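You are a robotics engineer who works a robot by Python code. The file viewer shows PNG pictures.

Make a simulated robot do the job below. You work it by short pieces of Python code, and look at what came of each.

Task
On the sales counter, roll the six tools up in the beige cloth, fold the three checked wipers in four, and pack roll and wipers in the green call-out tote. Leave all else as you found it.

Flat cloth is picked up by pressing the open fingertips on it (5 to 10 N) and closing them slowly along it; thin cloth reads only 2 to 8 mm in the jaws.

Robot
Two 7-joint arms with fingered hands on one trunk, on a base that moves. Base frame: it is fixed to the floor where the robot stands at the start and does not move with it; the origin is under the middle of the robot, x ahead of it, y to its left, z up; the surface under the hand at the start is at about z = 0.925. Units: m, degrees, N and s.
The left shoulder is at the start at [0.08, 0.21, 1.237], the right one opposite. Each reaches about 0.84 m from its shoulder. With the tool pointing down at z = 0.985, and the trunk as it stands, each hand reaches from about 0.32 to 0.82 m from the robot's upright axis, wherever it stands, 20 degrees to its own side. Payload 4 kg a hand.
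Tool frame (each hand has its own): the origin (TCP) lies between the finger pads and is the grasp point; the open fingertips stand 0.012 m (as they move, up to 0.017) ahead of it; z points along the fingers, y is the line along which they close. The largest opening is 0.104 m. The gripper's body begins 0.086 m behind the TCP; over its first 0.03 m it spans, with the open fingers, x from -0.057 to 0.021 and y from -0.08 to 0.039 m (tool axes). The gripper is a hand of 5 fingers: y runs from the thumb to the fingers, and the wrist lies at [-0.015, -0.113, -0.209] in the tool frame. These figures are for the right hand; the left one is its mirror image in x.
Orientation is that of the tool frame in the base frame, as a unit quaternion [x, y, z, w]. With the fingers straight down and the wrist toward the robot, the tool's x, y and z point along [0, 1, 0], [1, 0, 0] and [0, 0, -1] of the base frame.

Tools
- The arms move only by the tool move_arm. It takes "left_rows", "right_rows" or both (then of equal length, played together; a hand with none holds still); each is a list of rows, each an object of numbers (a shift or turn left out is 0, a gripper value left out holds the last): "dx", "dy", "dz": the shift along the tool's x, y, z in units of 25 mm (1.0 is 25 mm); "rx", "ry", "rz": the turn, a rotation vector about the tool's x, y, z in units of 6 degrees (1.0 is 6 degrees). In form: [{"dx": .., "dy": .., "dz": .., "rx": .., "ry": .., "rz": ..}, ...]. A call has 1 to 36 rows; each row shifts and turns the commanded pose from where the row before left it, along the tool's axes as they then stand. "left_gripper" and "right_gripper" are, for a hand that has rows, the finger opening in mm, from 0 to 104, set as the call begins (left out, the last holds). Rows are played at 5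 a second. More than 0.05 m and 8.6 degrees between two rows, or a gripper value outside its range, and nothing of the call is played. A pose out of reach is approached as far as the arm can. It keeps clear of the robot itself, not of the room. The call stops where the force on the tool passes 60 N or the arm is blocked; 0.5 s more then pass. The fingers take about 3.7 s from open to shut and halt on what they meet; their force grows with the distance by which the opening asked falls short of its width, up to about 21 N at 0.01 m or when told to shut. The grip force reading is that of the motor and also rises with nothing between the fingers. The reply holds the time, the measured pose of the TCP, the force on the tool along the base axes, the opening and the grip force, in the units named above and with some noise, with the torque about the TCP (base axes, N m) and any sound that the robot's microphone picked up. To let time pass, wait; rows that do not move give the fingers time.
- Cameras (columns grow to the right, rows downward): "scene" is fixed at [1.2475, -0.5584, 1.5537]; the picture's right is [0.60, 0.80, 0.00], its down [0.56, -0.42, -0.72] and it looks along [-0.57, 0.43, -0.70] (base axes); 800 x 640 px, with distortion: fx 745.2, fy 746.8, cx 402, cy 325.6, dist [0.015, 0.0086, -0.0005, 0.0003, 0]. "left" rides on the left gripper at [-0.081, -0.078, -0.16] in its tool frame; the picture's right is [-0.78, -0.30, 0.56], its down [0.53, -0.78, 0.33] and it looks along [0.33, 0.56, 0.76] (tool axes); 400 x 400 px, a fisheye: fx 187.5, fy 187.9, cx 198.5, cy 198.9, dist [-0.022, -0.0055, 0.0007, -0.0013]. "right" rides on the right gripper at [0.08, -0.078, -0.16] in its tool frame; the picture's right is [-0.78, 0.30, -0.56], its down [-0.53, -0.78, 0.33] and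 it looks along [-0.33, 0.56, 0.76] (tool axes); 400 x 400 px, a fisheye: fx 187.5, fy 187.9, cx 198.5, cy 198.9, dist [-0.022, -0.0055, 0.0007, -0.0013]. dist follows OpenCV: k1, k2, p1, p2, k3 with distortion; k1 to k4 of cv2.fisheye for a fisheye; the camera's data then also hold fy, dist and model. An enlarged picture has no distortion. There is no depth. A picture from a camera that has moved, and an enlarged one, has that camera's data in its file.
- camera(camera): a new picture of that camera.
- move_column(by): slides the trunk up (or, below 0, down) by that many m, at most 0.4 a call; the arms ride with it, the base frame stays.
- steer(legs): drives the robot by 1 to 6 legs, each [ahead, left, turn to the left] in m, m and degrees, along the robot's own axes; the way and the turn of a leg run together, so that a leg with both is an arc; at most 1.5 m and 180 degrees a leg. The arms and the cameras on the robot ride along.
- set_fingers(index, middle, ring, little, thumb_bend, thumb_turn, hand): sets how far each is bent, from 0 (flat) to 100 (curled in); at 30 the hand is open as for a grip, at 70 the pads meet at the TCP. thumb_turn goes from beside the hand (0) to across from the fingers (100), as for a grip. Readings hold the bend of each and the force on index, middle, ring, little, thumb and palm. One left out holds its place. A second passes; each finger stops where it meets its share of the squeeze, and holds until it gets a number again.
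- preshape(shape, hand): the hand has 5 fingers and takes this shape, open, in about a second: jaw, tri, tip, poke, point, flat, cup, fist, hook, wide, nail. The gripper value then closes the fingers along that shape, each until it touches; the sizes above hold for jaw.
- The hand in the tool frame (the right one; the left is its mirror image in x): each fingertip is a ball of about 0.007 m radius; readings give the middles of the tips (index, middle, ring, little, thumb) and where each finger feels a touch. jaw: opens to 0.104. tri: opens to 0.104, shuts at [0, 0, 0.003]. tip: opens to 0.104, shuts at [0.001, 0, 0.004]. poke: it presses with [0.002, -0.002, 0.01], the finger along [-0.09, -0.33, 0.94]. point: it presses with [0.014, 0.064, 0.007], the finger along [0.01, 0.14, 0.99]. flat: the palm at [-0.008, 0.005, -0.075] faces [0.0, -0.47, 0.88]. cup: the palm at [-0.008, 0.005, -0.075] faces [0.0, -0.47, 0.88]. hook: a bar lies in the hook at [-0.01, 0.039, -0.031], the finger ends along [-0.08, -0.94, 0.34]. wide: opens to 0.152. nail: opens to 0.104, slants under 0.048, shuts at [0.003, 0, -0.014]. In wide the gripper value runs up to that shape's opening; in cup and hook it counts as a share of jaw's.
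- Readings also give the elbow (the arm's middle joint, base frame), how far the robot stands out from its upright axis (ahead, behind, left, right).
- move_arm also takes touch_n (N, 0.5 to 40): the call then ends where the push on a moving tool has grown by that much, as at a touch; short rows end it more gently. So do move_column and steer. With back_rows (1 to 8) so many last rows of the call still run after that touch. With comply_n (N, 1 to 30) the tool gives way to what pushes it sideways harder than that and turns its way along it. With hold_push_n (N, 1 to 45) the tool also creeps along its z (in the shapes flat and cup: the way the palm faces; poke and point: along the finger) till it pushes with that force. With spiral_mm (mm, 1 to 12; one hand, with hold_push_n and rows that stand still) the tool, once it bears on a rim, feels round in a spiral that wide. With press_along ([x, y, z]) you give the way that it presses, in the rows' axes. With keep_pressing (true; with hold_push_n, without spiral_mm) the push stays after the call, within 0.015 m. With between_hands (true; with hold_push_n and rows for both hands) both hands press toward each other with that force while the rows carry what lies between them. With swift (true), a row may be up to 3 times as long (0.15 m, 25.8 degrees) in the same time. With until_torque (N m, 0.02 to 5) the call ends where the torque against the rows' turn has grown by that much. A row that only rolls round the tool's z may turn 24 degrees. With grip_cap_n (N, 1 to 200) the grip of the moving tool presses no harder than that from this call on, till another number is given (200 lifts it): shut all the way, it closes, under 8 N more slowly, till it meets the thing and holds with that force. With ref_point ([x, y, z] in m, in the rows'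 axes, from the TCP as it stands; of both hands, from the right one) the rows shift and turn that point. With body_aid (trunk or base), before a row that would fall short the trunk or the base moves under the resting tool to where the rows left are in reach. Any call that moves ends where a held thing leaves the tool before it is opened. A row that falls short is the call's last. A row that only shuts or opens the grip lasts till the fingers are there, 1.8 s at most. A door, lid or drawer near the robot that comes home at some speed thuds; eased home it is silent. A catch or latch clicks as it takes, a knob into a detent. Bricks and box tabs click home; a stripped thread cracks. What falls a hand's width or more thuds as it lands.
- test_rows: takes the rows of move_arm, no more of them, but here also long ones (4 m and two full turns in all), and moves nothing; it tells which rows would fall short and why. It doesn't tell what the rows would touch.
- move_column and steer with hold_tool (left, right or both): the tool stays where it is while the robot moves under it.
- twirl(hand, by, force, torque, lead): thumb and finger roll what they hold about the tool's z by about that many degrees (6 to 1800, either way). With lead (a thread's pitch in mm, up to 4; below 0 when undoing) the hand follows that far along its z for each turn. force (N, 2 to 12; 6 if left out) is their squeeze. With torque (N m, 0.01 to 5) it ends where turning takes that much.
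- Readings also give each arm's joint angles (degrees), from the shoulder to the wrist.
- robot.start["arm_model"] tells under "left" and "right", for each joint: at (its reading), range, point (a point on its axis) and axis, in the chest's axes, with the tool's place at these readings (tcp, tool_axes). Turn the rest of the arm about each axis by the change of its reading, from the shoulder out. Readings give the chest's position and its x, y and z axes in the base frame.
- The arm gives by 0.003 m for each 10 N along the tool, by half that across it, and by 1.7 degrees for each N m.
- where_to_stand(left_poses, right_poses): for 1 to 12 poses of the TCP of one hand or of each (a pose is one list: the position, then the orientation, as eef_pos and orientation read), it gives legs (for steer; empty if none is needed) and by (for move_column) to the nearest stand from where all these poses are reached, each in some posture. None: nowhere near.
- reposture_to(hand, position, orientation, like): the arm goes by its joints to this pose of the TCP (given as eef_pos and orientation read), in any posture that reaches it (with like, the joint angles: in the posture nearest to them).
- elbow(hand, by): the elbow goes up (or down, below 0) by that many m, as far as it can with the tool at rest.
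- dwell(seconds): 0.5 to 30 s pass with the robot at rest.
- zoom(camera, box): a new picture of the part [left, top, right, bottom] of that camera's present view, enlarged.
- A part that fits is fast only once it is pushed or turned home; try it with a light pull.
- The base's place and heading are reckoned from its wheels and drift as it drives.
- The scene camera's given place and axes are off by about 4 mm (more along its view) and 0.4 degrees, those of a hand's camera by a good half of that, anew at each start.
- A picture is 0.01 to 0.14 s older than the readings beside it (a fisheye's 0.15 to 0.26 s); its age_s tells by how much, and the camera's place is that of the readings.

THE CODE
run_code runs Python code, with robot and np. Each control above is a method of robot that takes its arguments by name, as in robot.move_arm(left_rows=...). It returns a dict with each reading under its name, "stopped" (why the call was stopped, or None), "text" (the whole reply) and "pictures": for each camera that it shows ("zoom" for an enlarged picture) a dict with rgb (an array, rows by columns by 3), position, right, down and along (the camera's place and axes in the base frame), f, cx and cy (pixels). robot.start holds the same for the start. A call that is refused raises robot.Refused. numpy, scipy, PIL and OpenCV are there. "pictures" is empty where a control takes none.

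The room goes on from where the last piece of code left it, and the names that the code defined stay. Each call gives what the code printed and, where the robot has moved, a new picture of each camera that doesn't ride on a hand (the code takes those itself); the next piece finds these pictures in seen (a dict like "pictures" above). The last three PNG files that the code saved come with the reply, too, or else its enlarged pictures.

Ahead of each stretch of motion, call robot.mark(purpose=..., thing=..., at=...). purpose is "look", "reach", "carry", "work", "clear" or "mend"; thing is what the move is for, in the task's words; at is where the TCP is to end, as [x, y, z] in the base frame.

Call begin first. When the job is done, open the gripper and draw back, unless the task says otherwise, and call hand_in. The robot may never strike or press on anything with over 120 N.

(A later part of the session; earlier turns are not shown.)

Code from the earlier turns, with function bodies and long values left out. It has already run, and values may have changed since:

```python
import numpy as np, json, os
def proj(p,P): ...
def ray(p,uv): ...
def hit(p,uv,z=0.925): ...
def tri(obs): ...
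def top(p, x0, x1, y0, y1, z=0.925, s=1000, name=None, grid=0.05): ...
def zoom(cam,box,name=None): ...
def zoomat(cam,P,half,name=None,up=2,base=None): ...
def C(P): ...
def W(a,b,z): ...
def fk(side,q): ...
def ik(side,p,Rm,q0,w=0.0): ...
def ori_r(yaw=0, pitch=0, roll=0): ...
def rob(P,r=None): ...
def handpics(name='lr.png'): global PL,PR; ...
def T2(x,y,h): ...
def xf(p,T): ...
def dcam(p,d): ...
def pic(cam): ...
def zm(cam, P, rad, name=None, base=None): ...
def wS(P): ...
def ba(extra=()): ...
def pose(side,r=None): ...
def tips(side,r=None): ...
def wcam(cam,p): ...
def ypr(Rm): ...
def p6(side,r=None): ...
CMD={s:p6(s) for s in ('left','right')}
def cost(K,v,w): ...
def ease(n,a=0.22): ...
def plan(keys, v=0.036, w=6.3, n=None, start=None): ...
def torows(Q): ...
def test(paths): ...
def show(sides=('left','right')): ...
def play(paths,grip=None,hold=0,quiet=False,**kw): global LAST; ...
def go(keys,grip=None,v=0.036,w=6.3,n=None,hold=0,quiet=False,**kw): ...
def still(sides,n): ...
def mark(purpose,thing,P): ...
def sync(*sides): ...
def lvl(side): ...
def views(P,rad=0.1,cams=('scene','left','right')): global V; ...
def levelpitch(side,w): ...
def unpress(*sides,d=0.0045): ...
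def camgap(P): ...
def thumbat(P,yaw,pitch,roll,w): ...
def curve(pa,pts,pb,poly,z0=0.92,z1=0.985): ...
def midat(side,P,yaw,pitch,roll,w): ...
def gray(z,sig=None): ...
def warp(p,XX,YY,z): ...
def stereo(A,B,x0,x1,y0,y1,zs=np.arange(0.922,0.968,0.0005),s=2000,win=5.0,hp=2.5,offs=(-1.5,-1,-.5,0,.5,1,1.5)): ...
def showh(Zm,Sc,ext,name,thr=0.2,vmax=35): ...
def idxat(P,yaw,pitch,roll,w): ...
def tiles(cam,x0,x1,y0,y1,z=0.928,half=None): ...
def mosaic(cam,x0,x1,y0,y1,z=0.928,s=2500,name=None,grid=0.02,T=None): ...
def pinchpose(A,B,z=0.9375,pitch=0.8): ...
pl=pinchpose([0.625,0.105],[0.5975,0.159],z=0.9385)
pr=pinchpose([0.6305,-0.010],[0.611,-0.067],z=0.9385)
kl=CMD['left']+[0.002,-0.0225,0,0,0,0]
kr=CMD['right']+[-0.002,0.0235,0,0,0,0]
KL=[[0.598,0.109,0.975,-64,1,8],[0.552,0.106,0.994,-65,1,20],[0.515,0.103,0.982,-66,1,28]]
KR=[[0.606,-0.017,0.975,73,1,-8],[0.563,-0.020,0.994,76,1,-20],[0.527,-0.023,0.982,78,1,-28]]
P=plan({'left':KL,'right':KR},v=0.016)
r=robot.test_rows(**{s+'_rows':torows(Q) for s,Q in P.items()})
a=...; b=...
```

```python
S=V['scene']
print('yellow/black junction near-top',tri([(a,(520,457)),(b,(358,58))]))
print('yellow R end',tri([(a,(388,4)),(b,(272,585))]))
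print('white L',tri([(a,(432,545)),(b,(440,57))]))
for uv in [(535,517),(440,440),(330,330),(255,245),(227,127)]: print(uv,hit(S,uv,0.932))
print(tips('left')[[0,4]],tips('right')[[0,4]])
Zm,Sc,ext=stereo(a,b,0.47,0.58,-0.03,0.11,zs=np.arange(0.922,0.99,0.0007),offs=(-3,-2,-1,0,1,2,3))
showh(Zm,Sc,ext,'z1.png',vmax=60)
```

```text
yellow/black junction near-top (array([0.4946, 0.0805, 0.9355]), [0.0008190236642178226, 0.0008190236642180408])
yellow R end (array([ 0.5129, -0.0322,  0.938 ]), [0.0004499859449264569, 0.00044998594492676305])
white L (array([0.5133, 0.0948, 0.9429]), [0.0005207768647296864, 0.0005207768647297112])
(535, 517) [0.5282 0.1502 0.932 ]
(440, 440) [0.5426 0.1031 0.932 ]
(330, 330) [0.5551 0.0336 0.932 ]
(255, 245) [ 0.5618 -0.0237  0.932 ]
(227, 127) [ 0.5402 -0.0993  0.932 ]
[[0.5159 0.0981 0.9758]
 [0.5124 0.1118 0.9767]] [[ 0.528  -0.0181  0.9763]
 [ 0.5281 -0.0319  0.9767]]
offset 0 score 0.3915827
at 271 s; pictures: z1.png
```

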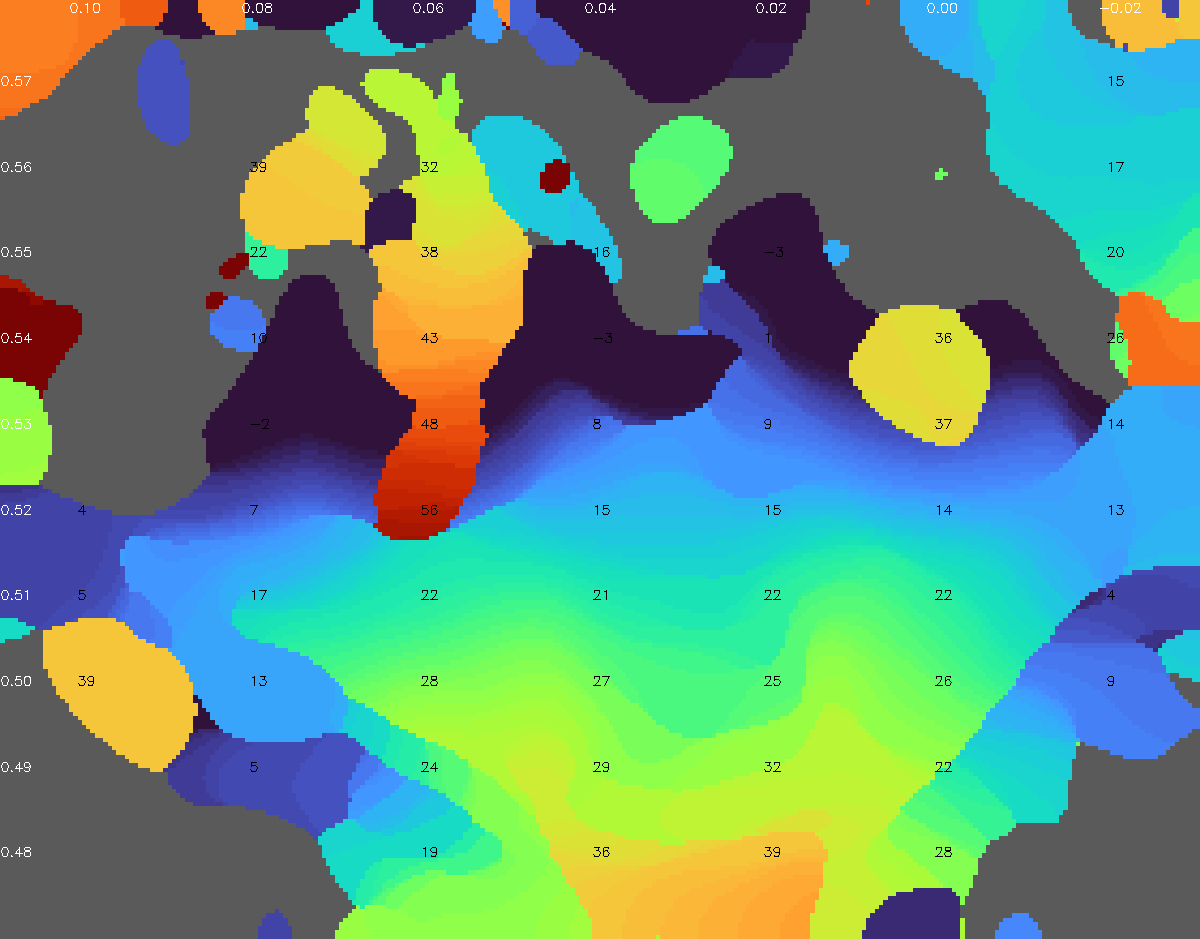

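```python
KL=[[0.490,0.099,0.977,-68,1,35],[0.472,0.096,0.962,-70,1,42]]
KR=[[0.506,-0.026,0.977,82,1,-35],[0.491,-0.029,0.962,86,1,-42]]
P=plan({'left':KL,'right':KR},v=0.014); print(len(P['left']))
r=robot.test_rows(**{s+'_rows':torows(Q) for s,Q in P.items()}); print(r['text'].split('\n')[0])
mark('work','the beige cloth (lay its flap over the tools)',KL[-1])
if r['text'].startswith('every row'):
    play(P)
    views([0.51,0.045,0.94],0.09,['scene']); a=zm('left',[0.50,0.06,0.94],0.05,'z2.png'); b=zm('right',[0.51,0.02,0.94],0.05,'z3.png')
```

```text
6
every row is in reach
left [  0.4718   0.095    0.9601 -69.8103   0.9922  41.8562] err mm [-0.2 -1.  -1.9] F [-2.6, 0.4, 1.3] open 0.0 grip 10.2 ff [0.0, 0.1, 0.1, 0.1, 0.1, 0.0] elbow [0.076 0.186 0.937] q [-59.8, 5.6, 50.4, 121.4, 13.3, -73.4, -74.1]
right [  0.4913  -0.0289   0.9608  85.8624   0.7472 -41.8894] err mm [ 0.3  0.1 -1.2] F [-1.5, -0.9, 0.1] open 0.0 grip 10.5 ff [0.0, 0.0, 0.0, 0.1, 0.1, 0.0] elbow [ 0.242 -0.411  1.08 ] q [46.1, 58.2, -95.5, 111.5, 35.7, -46.7, -27.4]
  | left joints allow a turn about the tool's z of: [90.0, -150.0]
  | right joints allow a turn about the tool's z of: [150.0, -160.0]
at 273 s; pictures: scene, z1.png, z2.png, z3.png
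```

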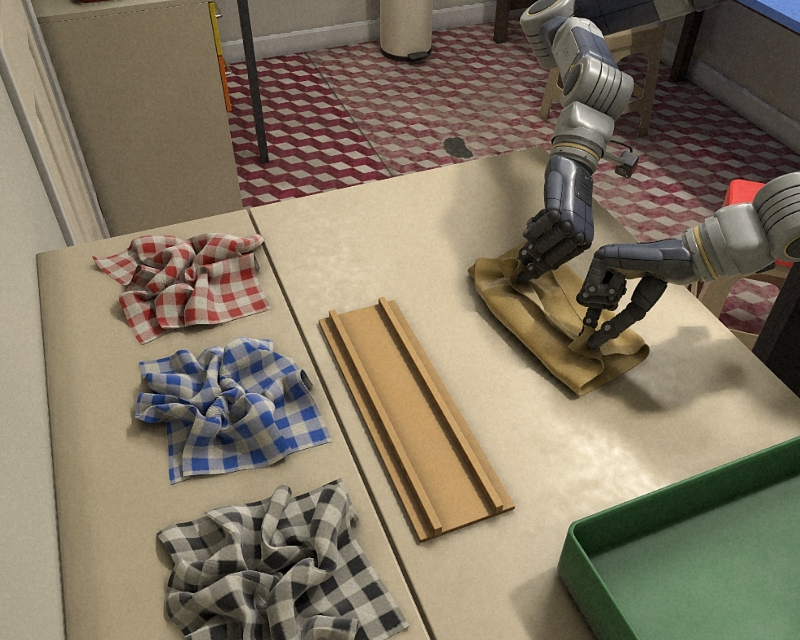

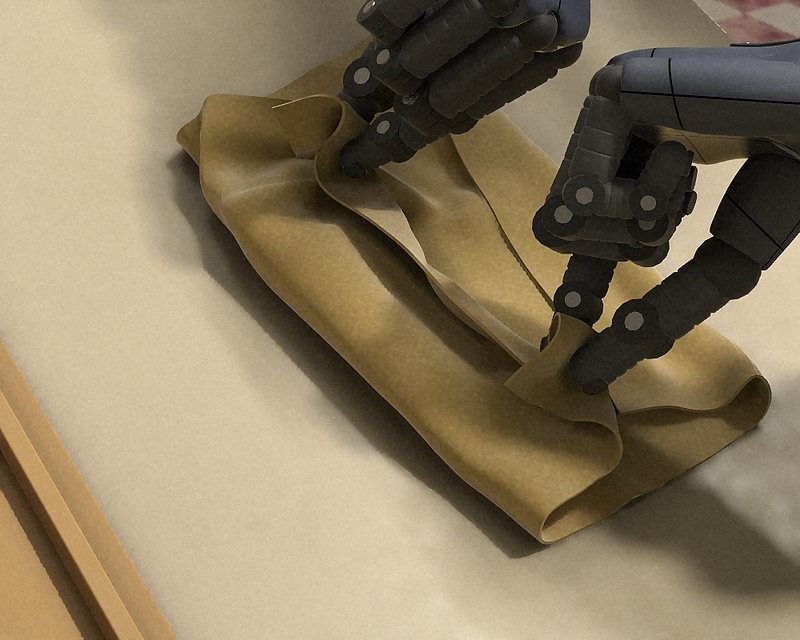

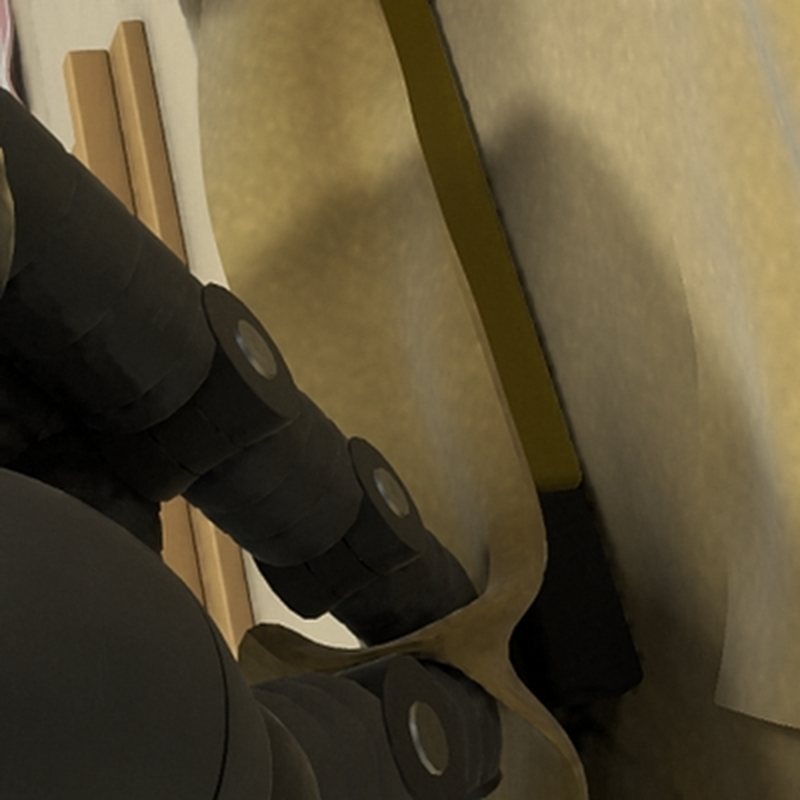

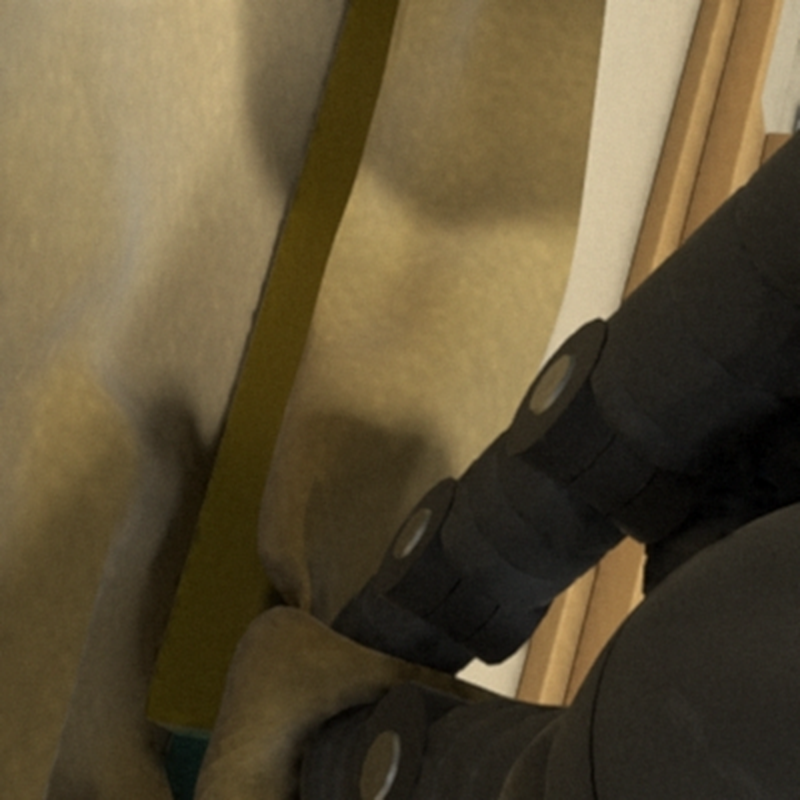

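```python
S=V['scene']
print('yellow bottom edge L',[hit(a,uv,0.9275).round(4) for uv in [(583,480),(510,230),(436,0)]])
print('yellow bottom edge R',[hit(b,uv,0.9275).round(4) for uv in [(146,718),(250,330),(350,0)]])
for uv in [(543,543),(460,480),(350,370),(250,262),(205,195),(178,140)]: print(uv,hit(S,uv,0.932))
print('edge',curve(S,[(320,185),(360,215),(400,250),(440,295),(480,335)],a,[(197,30),(203,130),(215,220),(228,285)]))
print('edge',curve(S,[(320,185),(360,215),(400,250),(440,295),(480,335)],b,[(607,0),(590,150),(575,260),(545,360)]))
print(tips('left')[[0,4]],tips('right')[[0,4]])
```

```text
yellow bottom edge L [array([0.4776, 0.0788, 0.9275]), array([0.4815, 0.045 , 0.9275]), array([0.4877, 0.009 , 0.9275])]
yellow bottom edge R [array([ 0.4991, -0.0331,  0.9275]), array([0.4885, 0.0138, 0.9275]), array([0.4808, 0.0623, 0.9275])]
(543, 543) [0.5126 0.1505 0.932 ]
(460, 480) [0.5244 0.1155 0.932 ]
(350, 370) [0.5347 0.0546 0.932 ]
(250, 262) [ 0.543  -0.0099  0.932 ]
(205, 195) [ 0.5423 -0.0506  0.932 ]
(178, 140) [ 0.5381 -0.0845  0.932 ]
edge [[  0.5167  -0.0106   0.9615  81.9766]
 [  0.5072   0.0043   0.956    0.5257]
 [  0.5046   0.0293   0.959    1.4313]
 [  0.4992   0.0505   0.9535  77.6537]
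 [  0.4909   0.0669   0.9455 217.7236]]
edge [[  0.5243   0.0014   0.9735 264.0636]
 [  0.513    0.013    0.965  120.0245]
 [  0.5049   0.0298   0.9595   0.0671]
 [  0.5024   0.0549   0.9585   0.9134]
 [  0.4981   0.0761   0.9565   1.4607]]
[[0.4738 0.0911 0.9556]
 [0.4708 0.1049 0.9572]] [[ 0.492  -0.0249  0.9562]
 [ 0.4939 -0.0385  0.9573]]
at 273 s; pictures: none, as the robot has not moved
```

```python
go({'left':[[0.468,0.097,0.952,-70,1,42]],'right':[[0.487,-0.030,0.952,86,1,-42]]},n=3,quiet=True)
mark('clear','the beige cloth',[0.44,0.12,1.0])
P={'left':np.linspace(CMD['left'],CMD['left']+[-0.002,0.008,0,0,0,0],4),'right':np.linspace(CMD['right'],CMD['right']+[0,-0.008,0,0,0,0],4)}
play(P,grip={'left':26,'right':26},quiet=True)
P=plan({'left':[[0.452,0.106,0.975,-68,0,38],[0.49,0.135,1.01,-35,-3,10]],'right':[[0.472,-0.040,0.975,84,0,-38],[0.51,-0.06,1.01,45,-3,-10]]}); print(camgap(P).min())
play(P)
views([0.49,0.035,0.94],0.11,['scene']); a=zm('left',[0.50,0.06,0.94],0.075,'z2.png'); b=zm('right',[0.51,0.0,0.94],0.075,'z3.png')
```

```text
0.123
left [  0.49     0.1341   1.0075 -34.669   -3.2177   9.6515] err mm [-0.  -0.9 -2.5] F [0.5, -0.5, 1.9] open 0.0284 grip 0.0 ff [0.1, 0.0, 0.1, 0.0, 0.0, 0.1] elbow [0.212 0.055 1.014] q [-44.7, 44.5, 50.2, 109.6, -18.1, -105.8, -54.5]
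right [ 0.5101 -0.06    1.0091 44.7691 -2.9783 -9.428 ] err mm [ 0.1  0.  -0.9] F [-0.1, 0.0, 0.5] open 0.0262 grip 0.1 ff [0.0, 0.0, 0.0, 0.0, 0.0, 0.1] elbow [ 0.304 -0.374  1.12 ] q [31.8, 68.2, -73.3, 100.2, 53.1, -78.4, 12.4]
  | left joints allow a turn about the tool's z of: [20.0, -220.0]
  | right joints allow a turn about the tool's z of: [160.0, -170.0]
at 278 s; pictures: scene, z1.png, z2.png, z3.png
```

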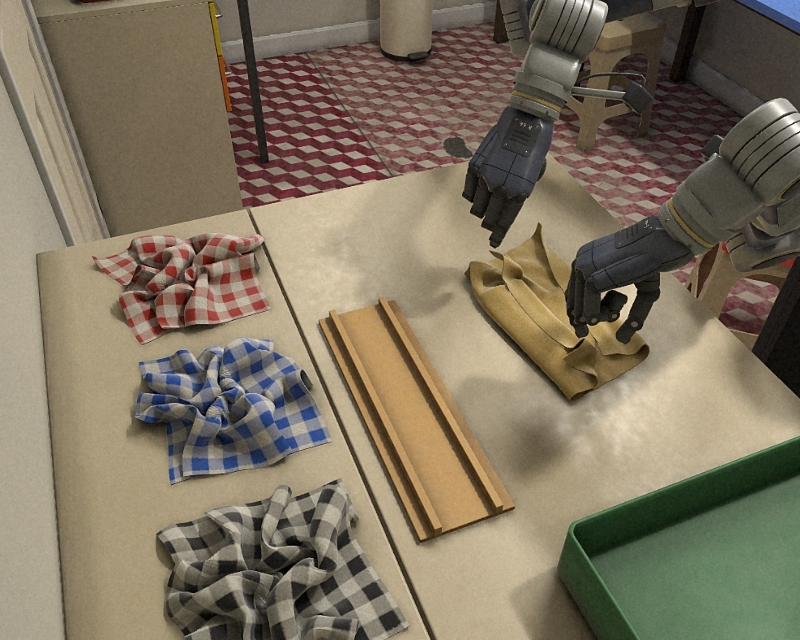

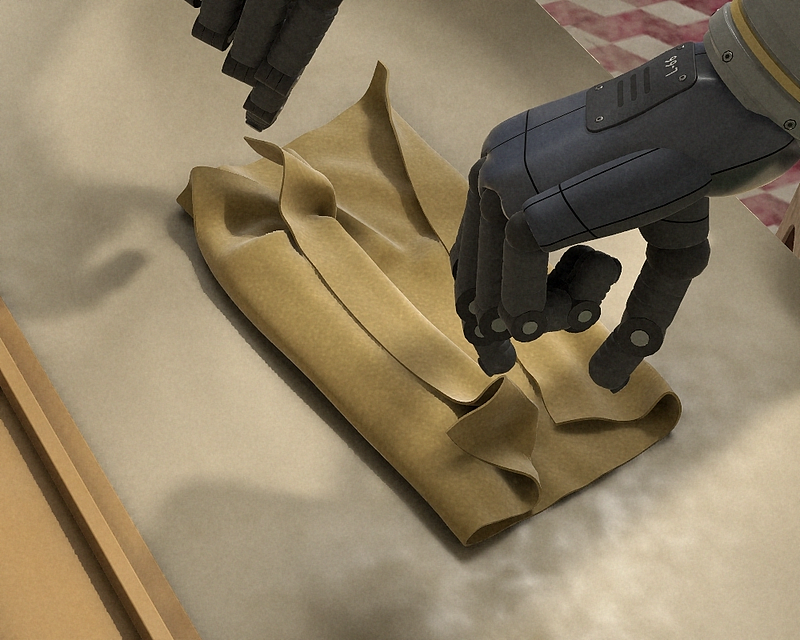

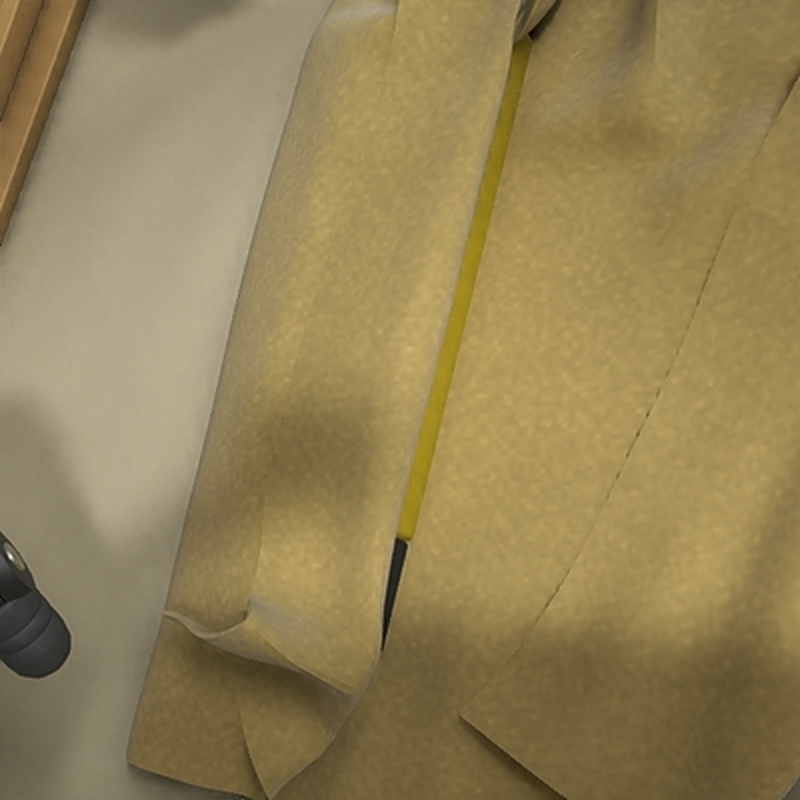

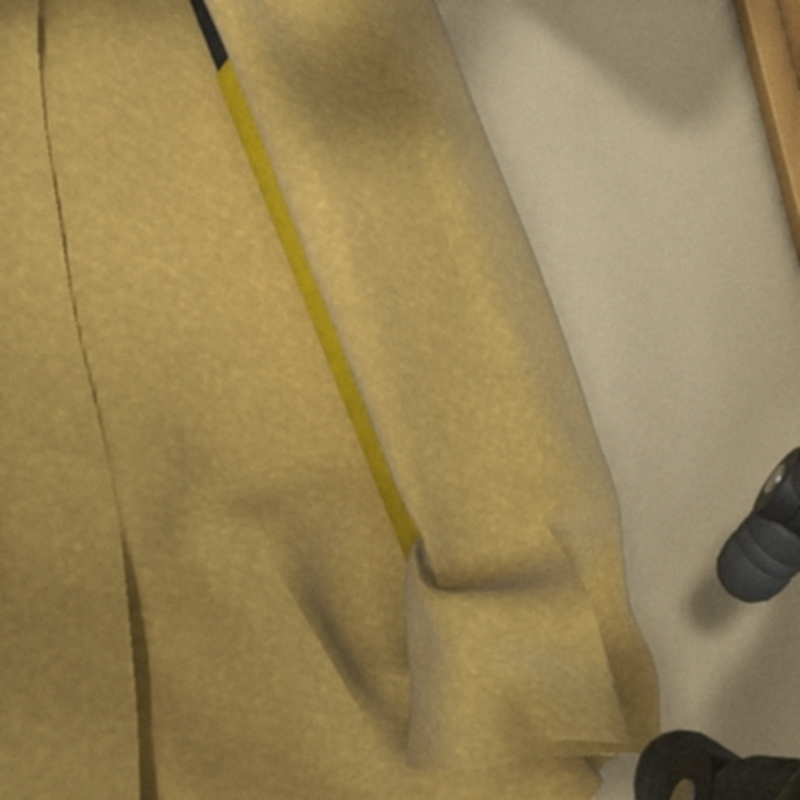

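```python
SL=zm('scene',[0.495,0.115,0.95],0.04,'z1.png'); SR=zm('scene',[0.515,-0.045,0.95],0.04,'z2.png')
Zm,Sc,ext=stereo(a,b,0.44,0.57,-0.03,0.09,zs=np.arange(0.922,0.975,0.0005),offs=(-2,-1,-0.5,0,0.5,1,2))
showh(Zm,Sc,ext,'z3.png',vmax=35)
S=V['scene']
print('L corner',tri([(S,(447,432)),(a,(165,612))]))
print('R corner',tri([(S,(245,138)),(b,(655,748))]))
```

```text
offset -0.5 score 0.49635455
L corner (array([0.5148, 0.1127, 0.9539]), [0.00010925673419681008, 0.00010925673419665678])
R corner (array([ 0.5173, -0.075 ,  0.97  ]), [0.0023578340411065132, 0.0023578340411067136])
at 278 s; pictures: z1.png, z2.png, z3.png
```

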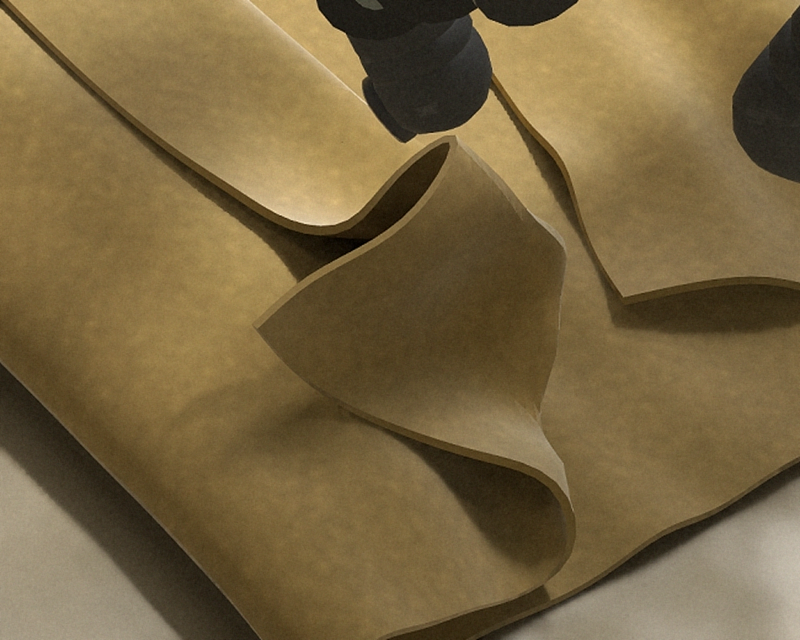

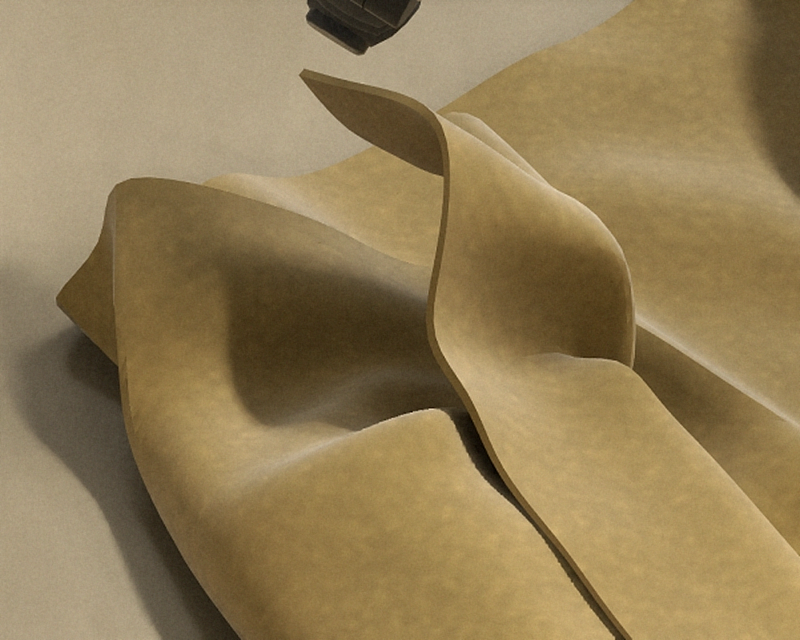

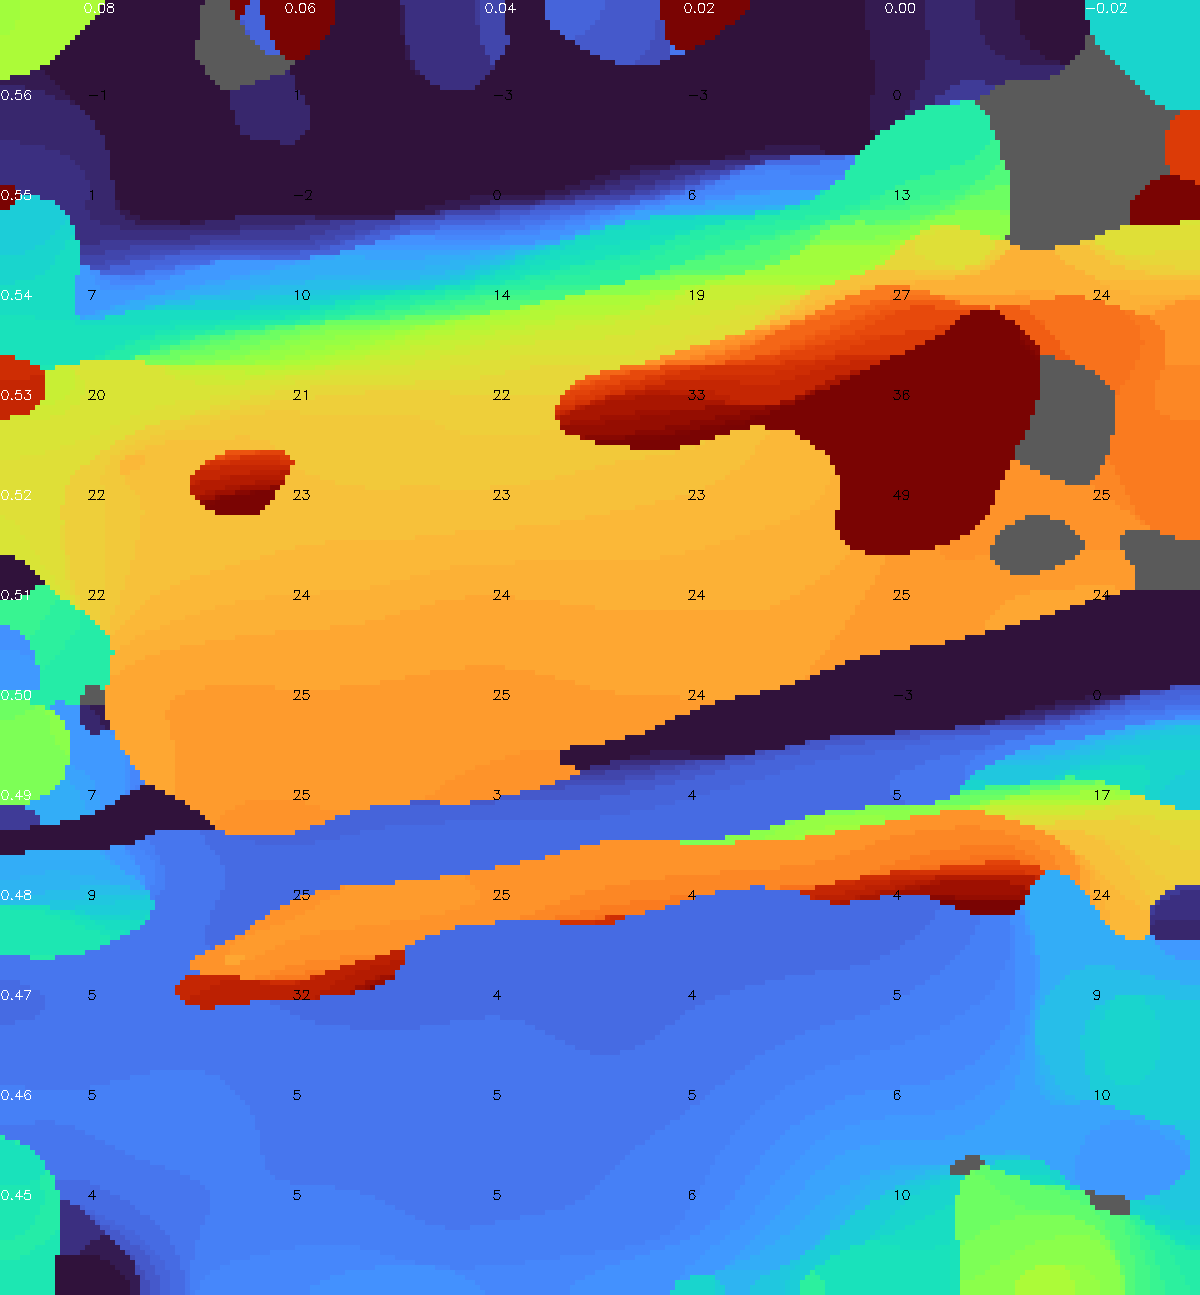

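```python
sync('left','right')
W_=70
KL=[idxat([0.548,0.103,0.975],-32,-8,0,W_),idxat([0.535,0.103,0.957],-32,-8,0,W_),idxat([0.50,0.104,0.957],-32,-8,0,W_),idxat([0.472,0.110,0.953],-32,-8,0,W_),idxat([0.452,0.120,0.944],-32,-8,0,W_)]
KR=[idxat([0.563,-0.044,0.975],42,-8,0,W_),idxat([0.550,-0.044,0.958],42,-8,0,W_),idxat([0.517,-0.045,0.958],42,-8,0,W_),idxat([0.492,-0.052,0.954],42,-8,0,W_),idxat([0.472,-0.064,0.947],42,-8,0,W_)]
P1=plan({'left':KL[:2],'right':KR[:2]},n=8); print(camgap(P1).min())
mark('reach','the beige cloth (hem of its flap)',KL[1])
play(P1,grip={'left':W_,'right':W_},quiet=True)
mark('work','the beige cloth (turn the hem of its flap over)',KL[-1])
P=plan({'left':KL[2:],'right':KR[2:]},v=0.014); print(len(P['left']),camgap(P).min())
play(P)
views([0.47,0.03,0.94],0.115,['scene']); a=zm('left',[0.47,0.05,0.94],0.065,'z2.png'); b=zm('right',[0.48,0.0,0.94],0.065,'z3.png')
```

```text
0.122
9 0.135
left [  0.4173   0.1416   0.9534 -32.1481  -7.7879   0.3493] err mm [ 0.1 -0.1 -0.4] F [-2.4, 0.0, 2.3] open 0.0689 grip 0.1 ff [0.0, 0.1, 0.1, 0.1, 0.0, 0.0] elbow [0.161 0.073 0.981] q [-52.5, 33.1, 62.2, 117.4, -10.1, -110.6, -48.9]
right [ 0.4421 -0.0921  0.9565 42.0861 -8.229  -0.3846] err mm [ 0.6 -0.7 -0.3] F [0.2, -0.7, -0.5] open 0.0715 grip 0.1 ff [0.0, 0.0, 0.1, 0.0, 0.0, 0.0] elbow [ 0.249 -0.402  1.078] q [43.9, 58.5, -79.5, 108.6, 54.3, -80.4, 14.2]
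  | left joints allow a turn about the tool's z of: [10.0, -230.0]
  | right joints allow a turn about the tool's z of: [150.0, -180.0]
at 282 s; pictures: scene, z1.png, z2.png, z3.png
```

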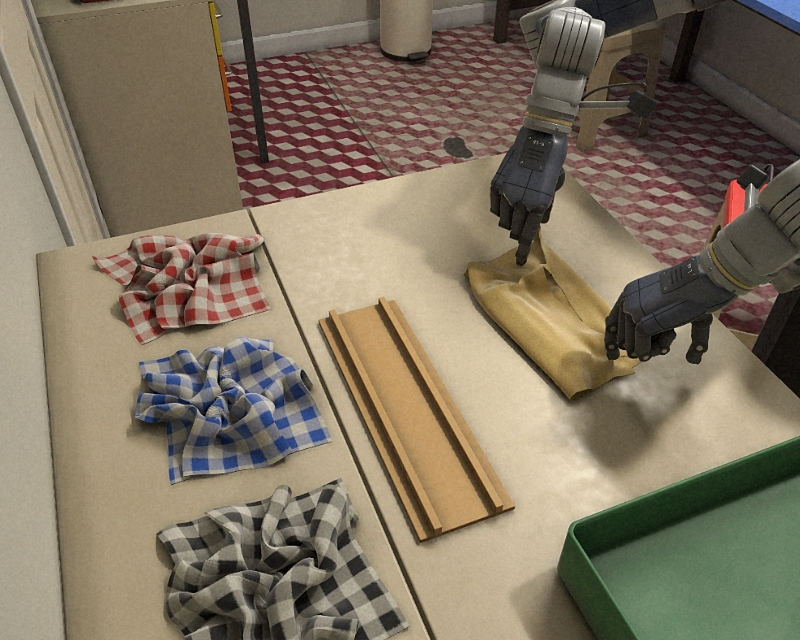

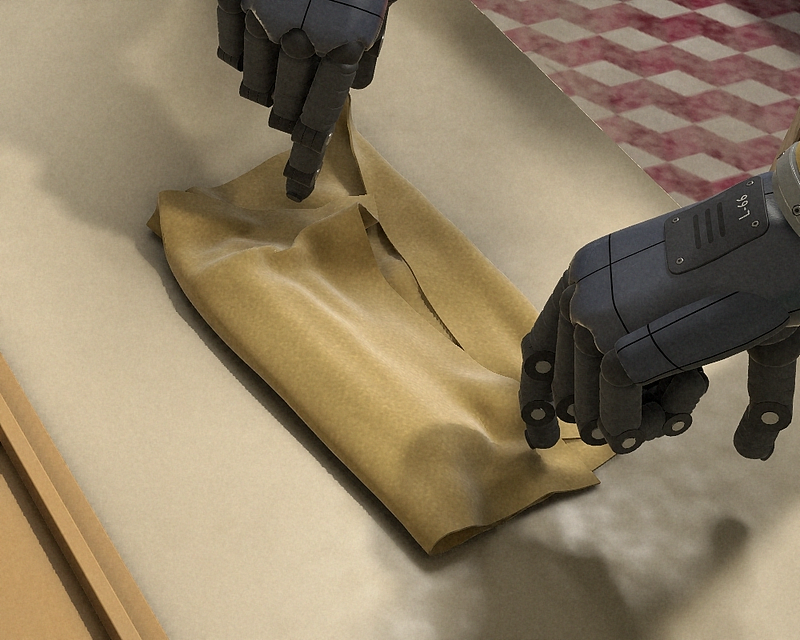

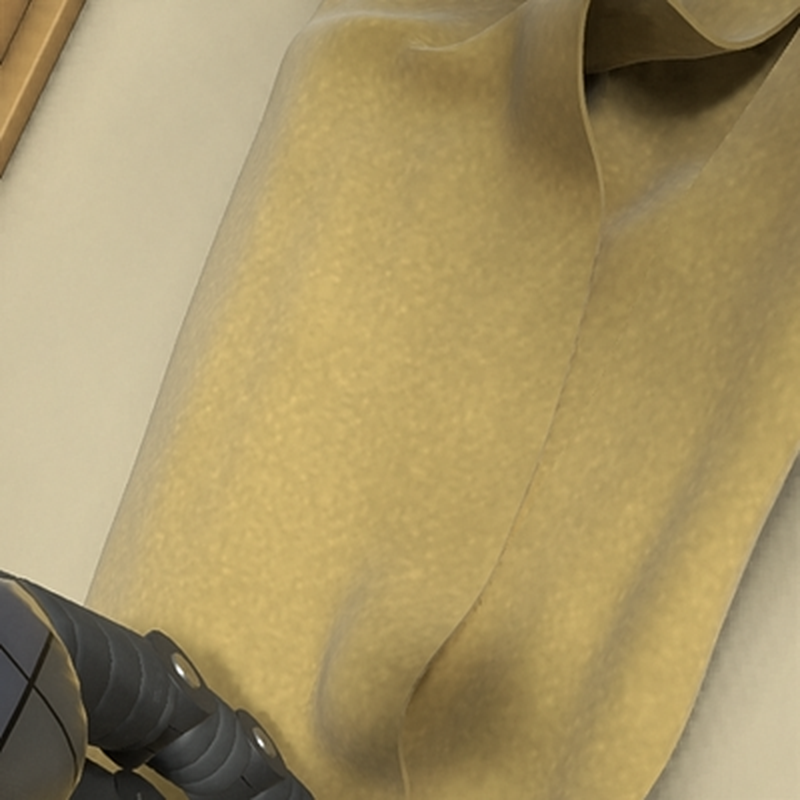

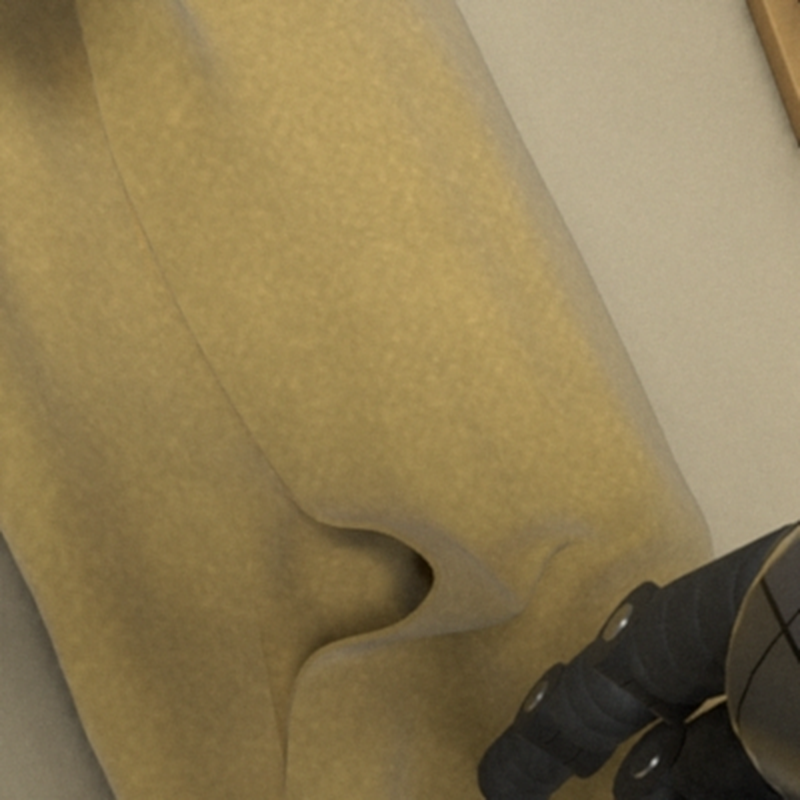

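```python
mosaic('left',0.33,0.58,-0.17,0.19,name='z1.png',s=2800,z=0.931);mosaic('right',0.33,0.58,-0.17,0.19,name='z2.png',s=2800,z=0.931);mosaic('scene',0.33,0.58,-0.17,0.19,name='z3.png',s=2800,z=0.931);
```

```text
at 282 s; pictures: z1.png, z2.png, z3.png
```

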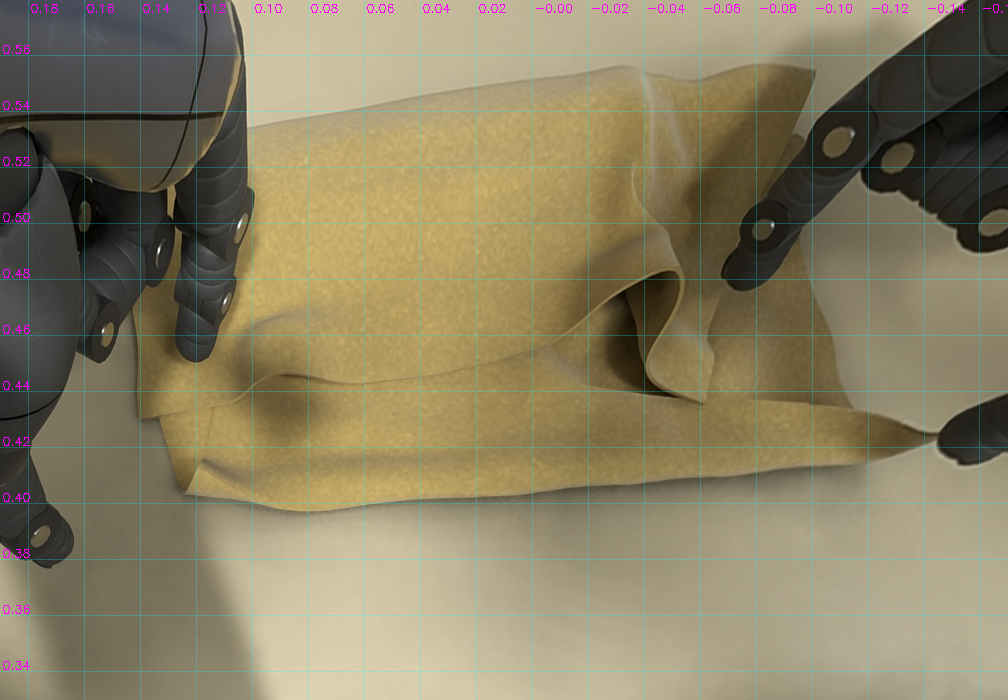

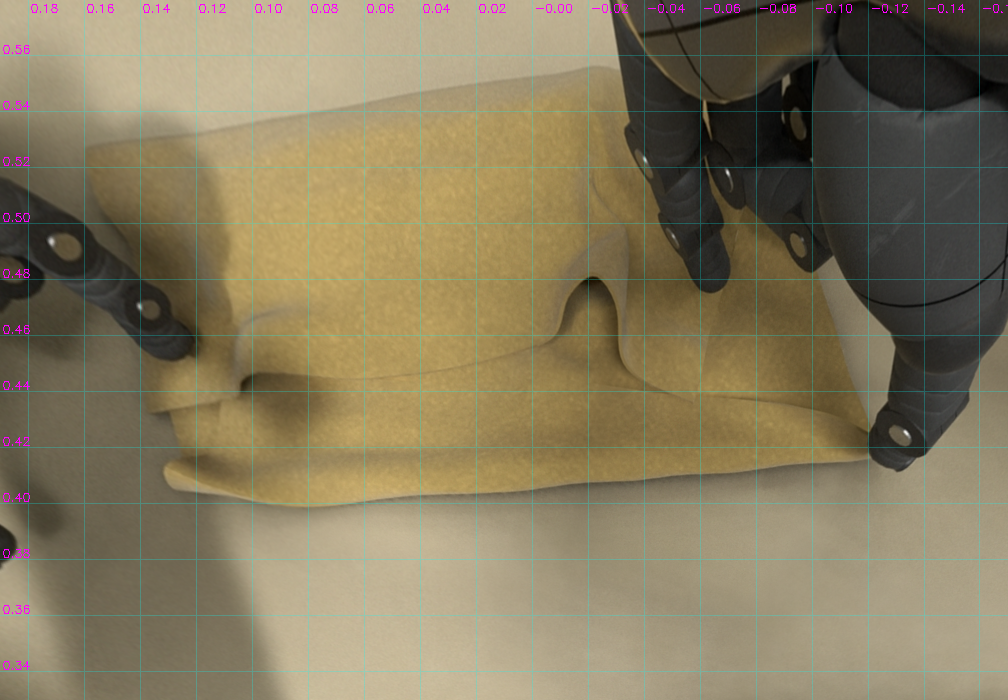

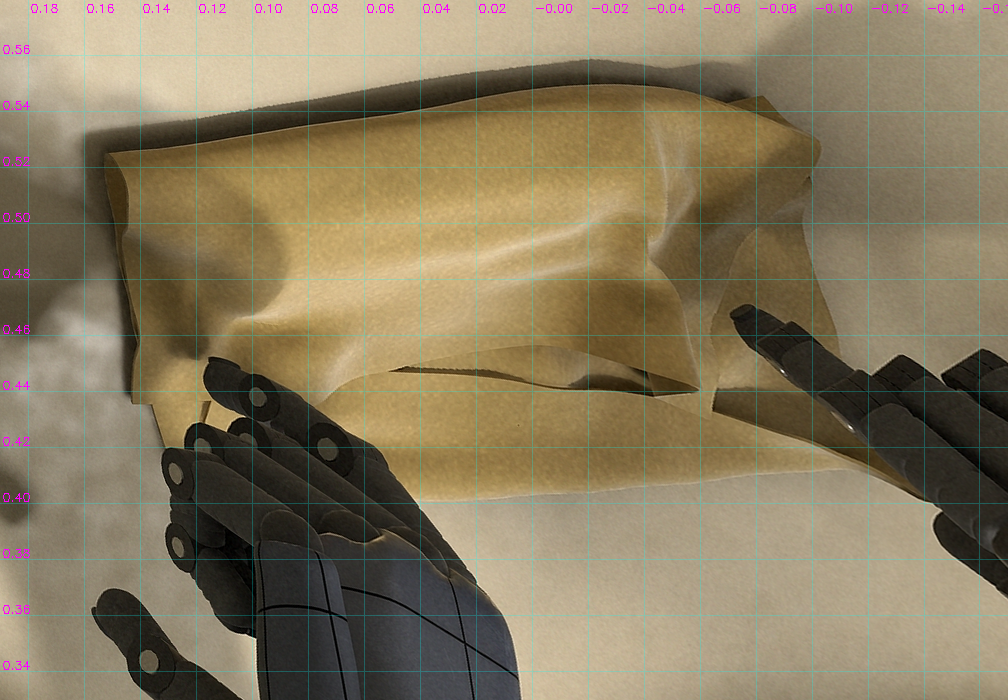

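```python
KL=[idxat([0.447,0.108,0.955],-36,-8,0,W_),idxat([0.437,0.090,0.95],-42,-8,0,W_),idxat([0.434,0.088,0.9372],-45,-8,0,W_)]
KR=[idxat([0.468,-0.056,0.962],42,-8,0,W_),idxat([0.458,-0.047,0.955],44,-8,0,W_),idxat([0.456,-0.052,0.9395],45,-8,0,W_),idxat([0.450,-0.088,0.9378],46,-8,0,W_)]
P1=plan({'left':KL,'right':KR},v=0.014)
KL2=idxat([0.335,0.078,0.9362],-62,-8,0,W_); KR2=idxat([0.362,-0.088,0.9368],55,-8,0,W_)
Q={'left':np.vstack([P1['left'],KL2]),'right':np.vstack([P1['right'],KR2])}; print(len(Q['left']),camgap(Q).min())
r=robot.test_rows(**{s+'_rows':torows(q) for s,q in Q.items()}); print(r['text'].split('\nleft fing')[0])
```

```text
10 0.155
every row is in reach
at 282 s; pictures: scene
```

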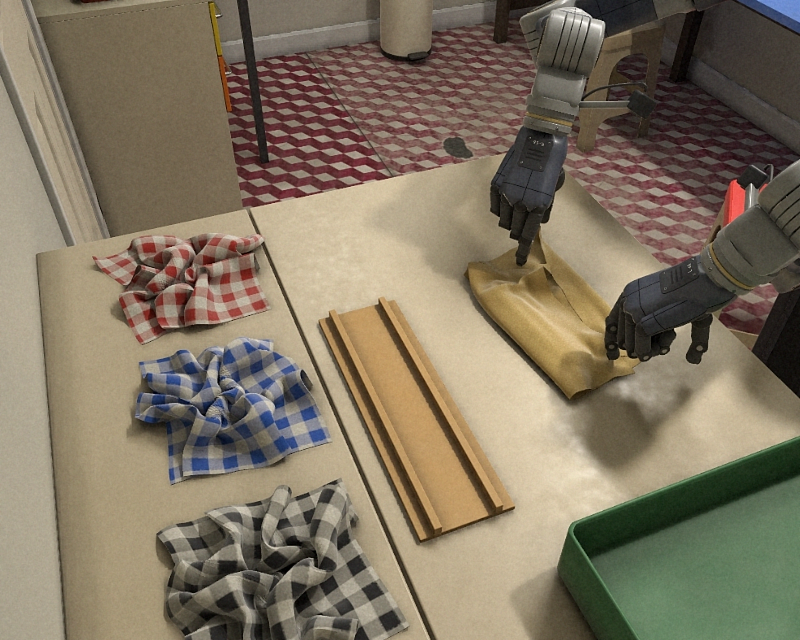

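```python
mark('work','the beige cloth (smooth it)',KR[-1])
play(P1)
print(tips('left')[[0,4]],tips('right')[[0,4]])
views([0.45,0.0,0.935],0.11,['scene']); a=zm('left',[0.43,0.07,0.935],0.055,'z2.png'); b=zm('right',[0.44,-0.06,0.935],0.055,'z3.png')
```

```text
left [  0.405    0.1169   0.9465 -44.8927  -7.8811   0.35  ] err mm [ 0.1 -0.2 -0.5] F [-1.6, 0.8, 0.1] open 0.0689 grip 0.0 ff [0.0, 0.0, 0.0, 0.0, 0.0, 0.0] elbow [0.152 0.075 0.977] q [-55.0, 31.7, 61.9, 116.6, -5.5, -113.2, -55.7]
right [ 0.4219 -0.1176  0.9475 45.8843 -8.1554 -0.2524] err mm [ 0.4 -0.  -0.1] F [1.2, -1.2, -0.5] open 0.0715 grip 0.1 ff [0.0, 0.0, 0.0, 0.0, 0.0, 0.0] elbow [ 0.217 -0.422  1.071] q [52.3, 56.9, -82.6, 112.4, 57.0, -79.3, 6.8]
  | left joints allow a turn about the tool's z of: [0.0, -230.0]
  | right joints allow a turn about the tool's z of: [150.0, -180.0]
[[0.4336 0.0878 0.9367]
 [0.3738 0.1469 0.9488]] [[ 0.4505 -0.0881  0.9369]
 [ 0.3921 -0.1478  0.95  ]]
at 284 s; pictures: scene, z1.png, z2.png, z3.png
```

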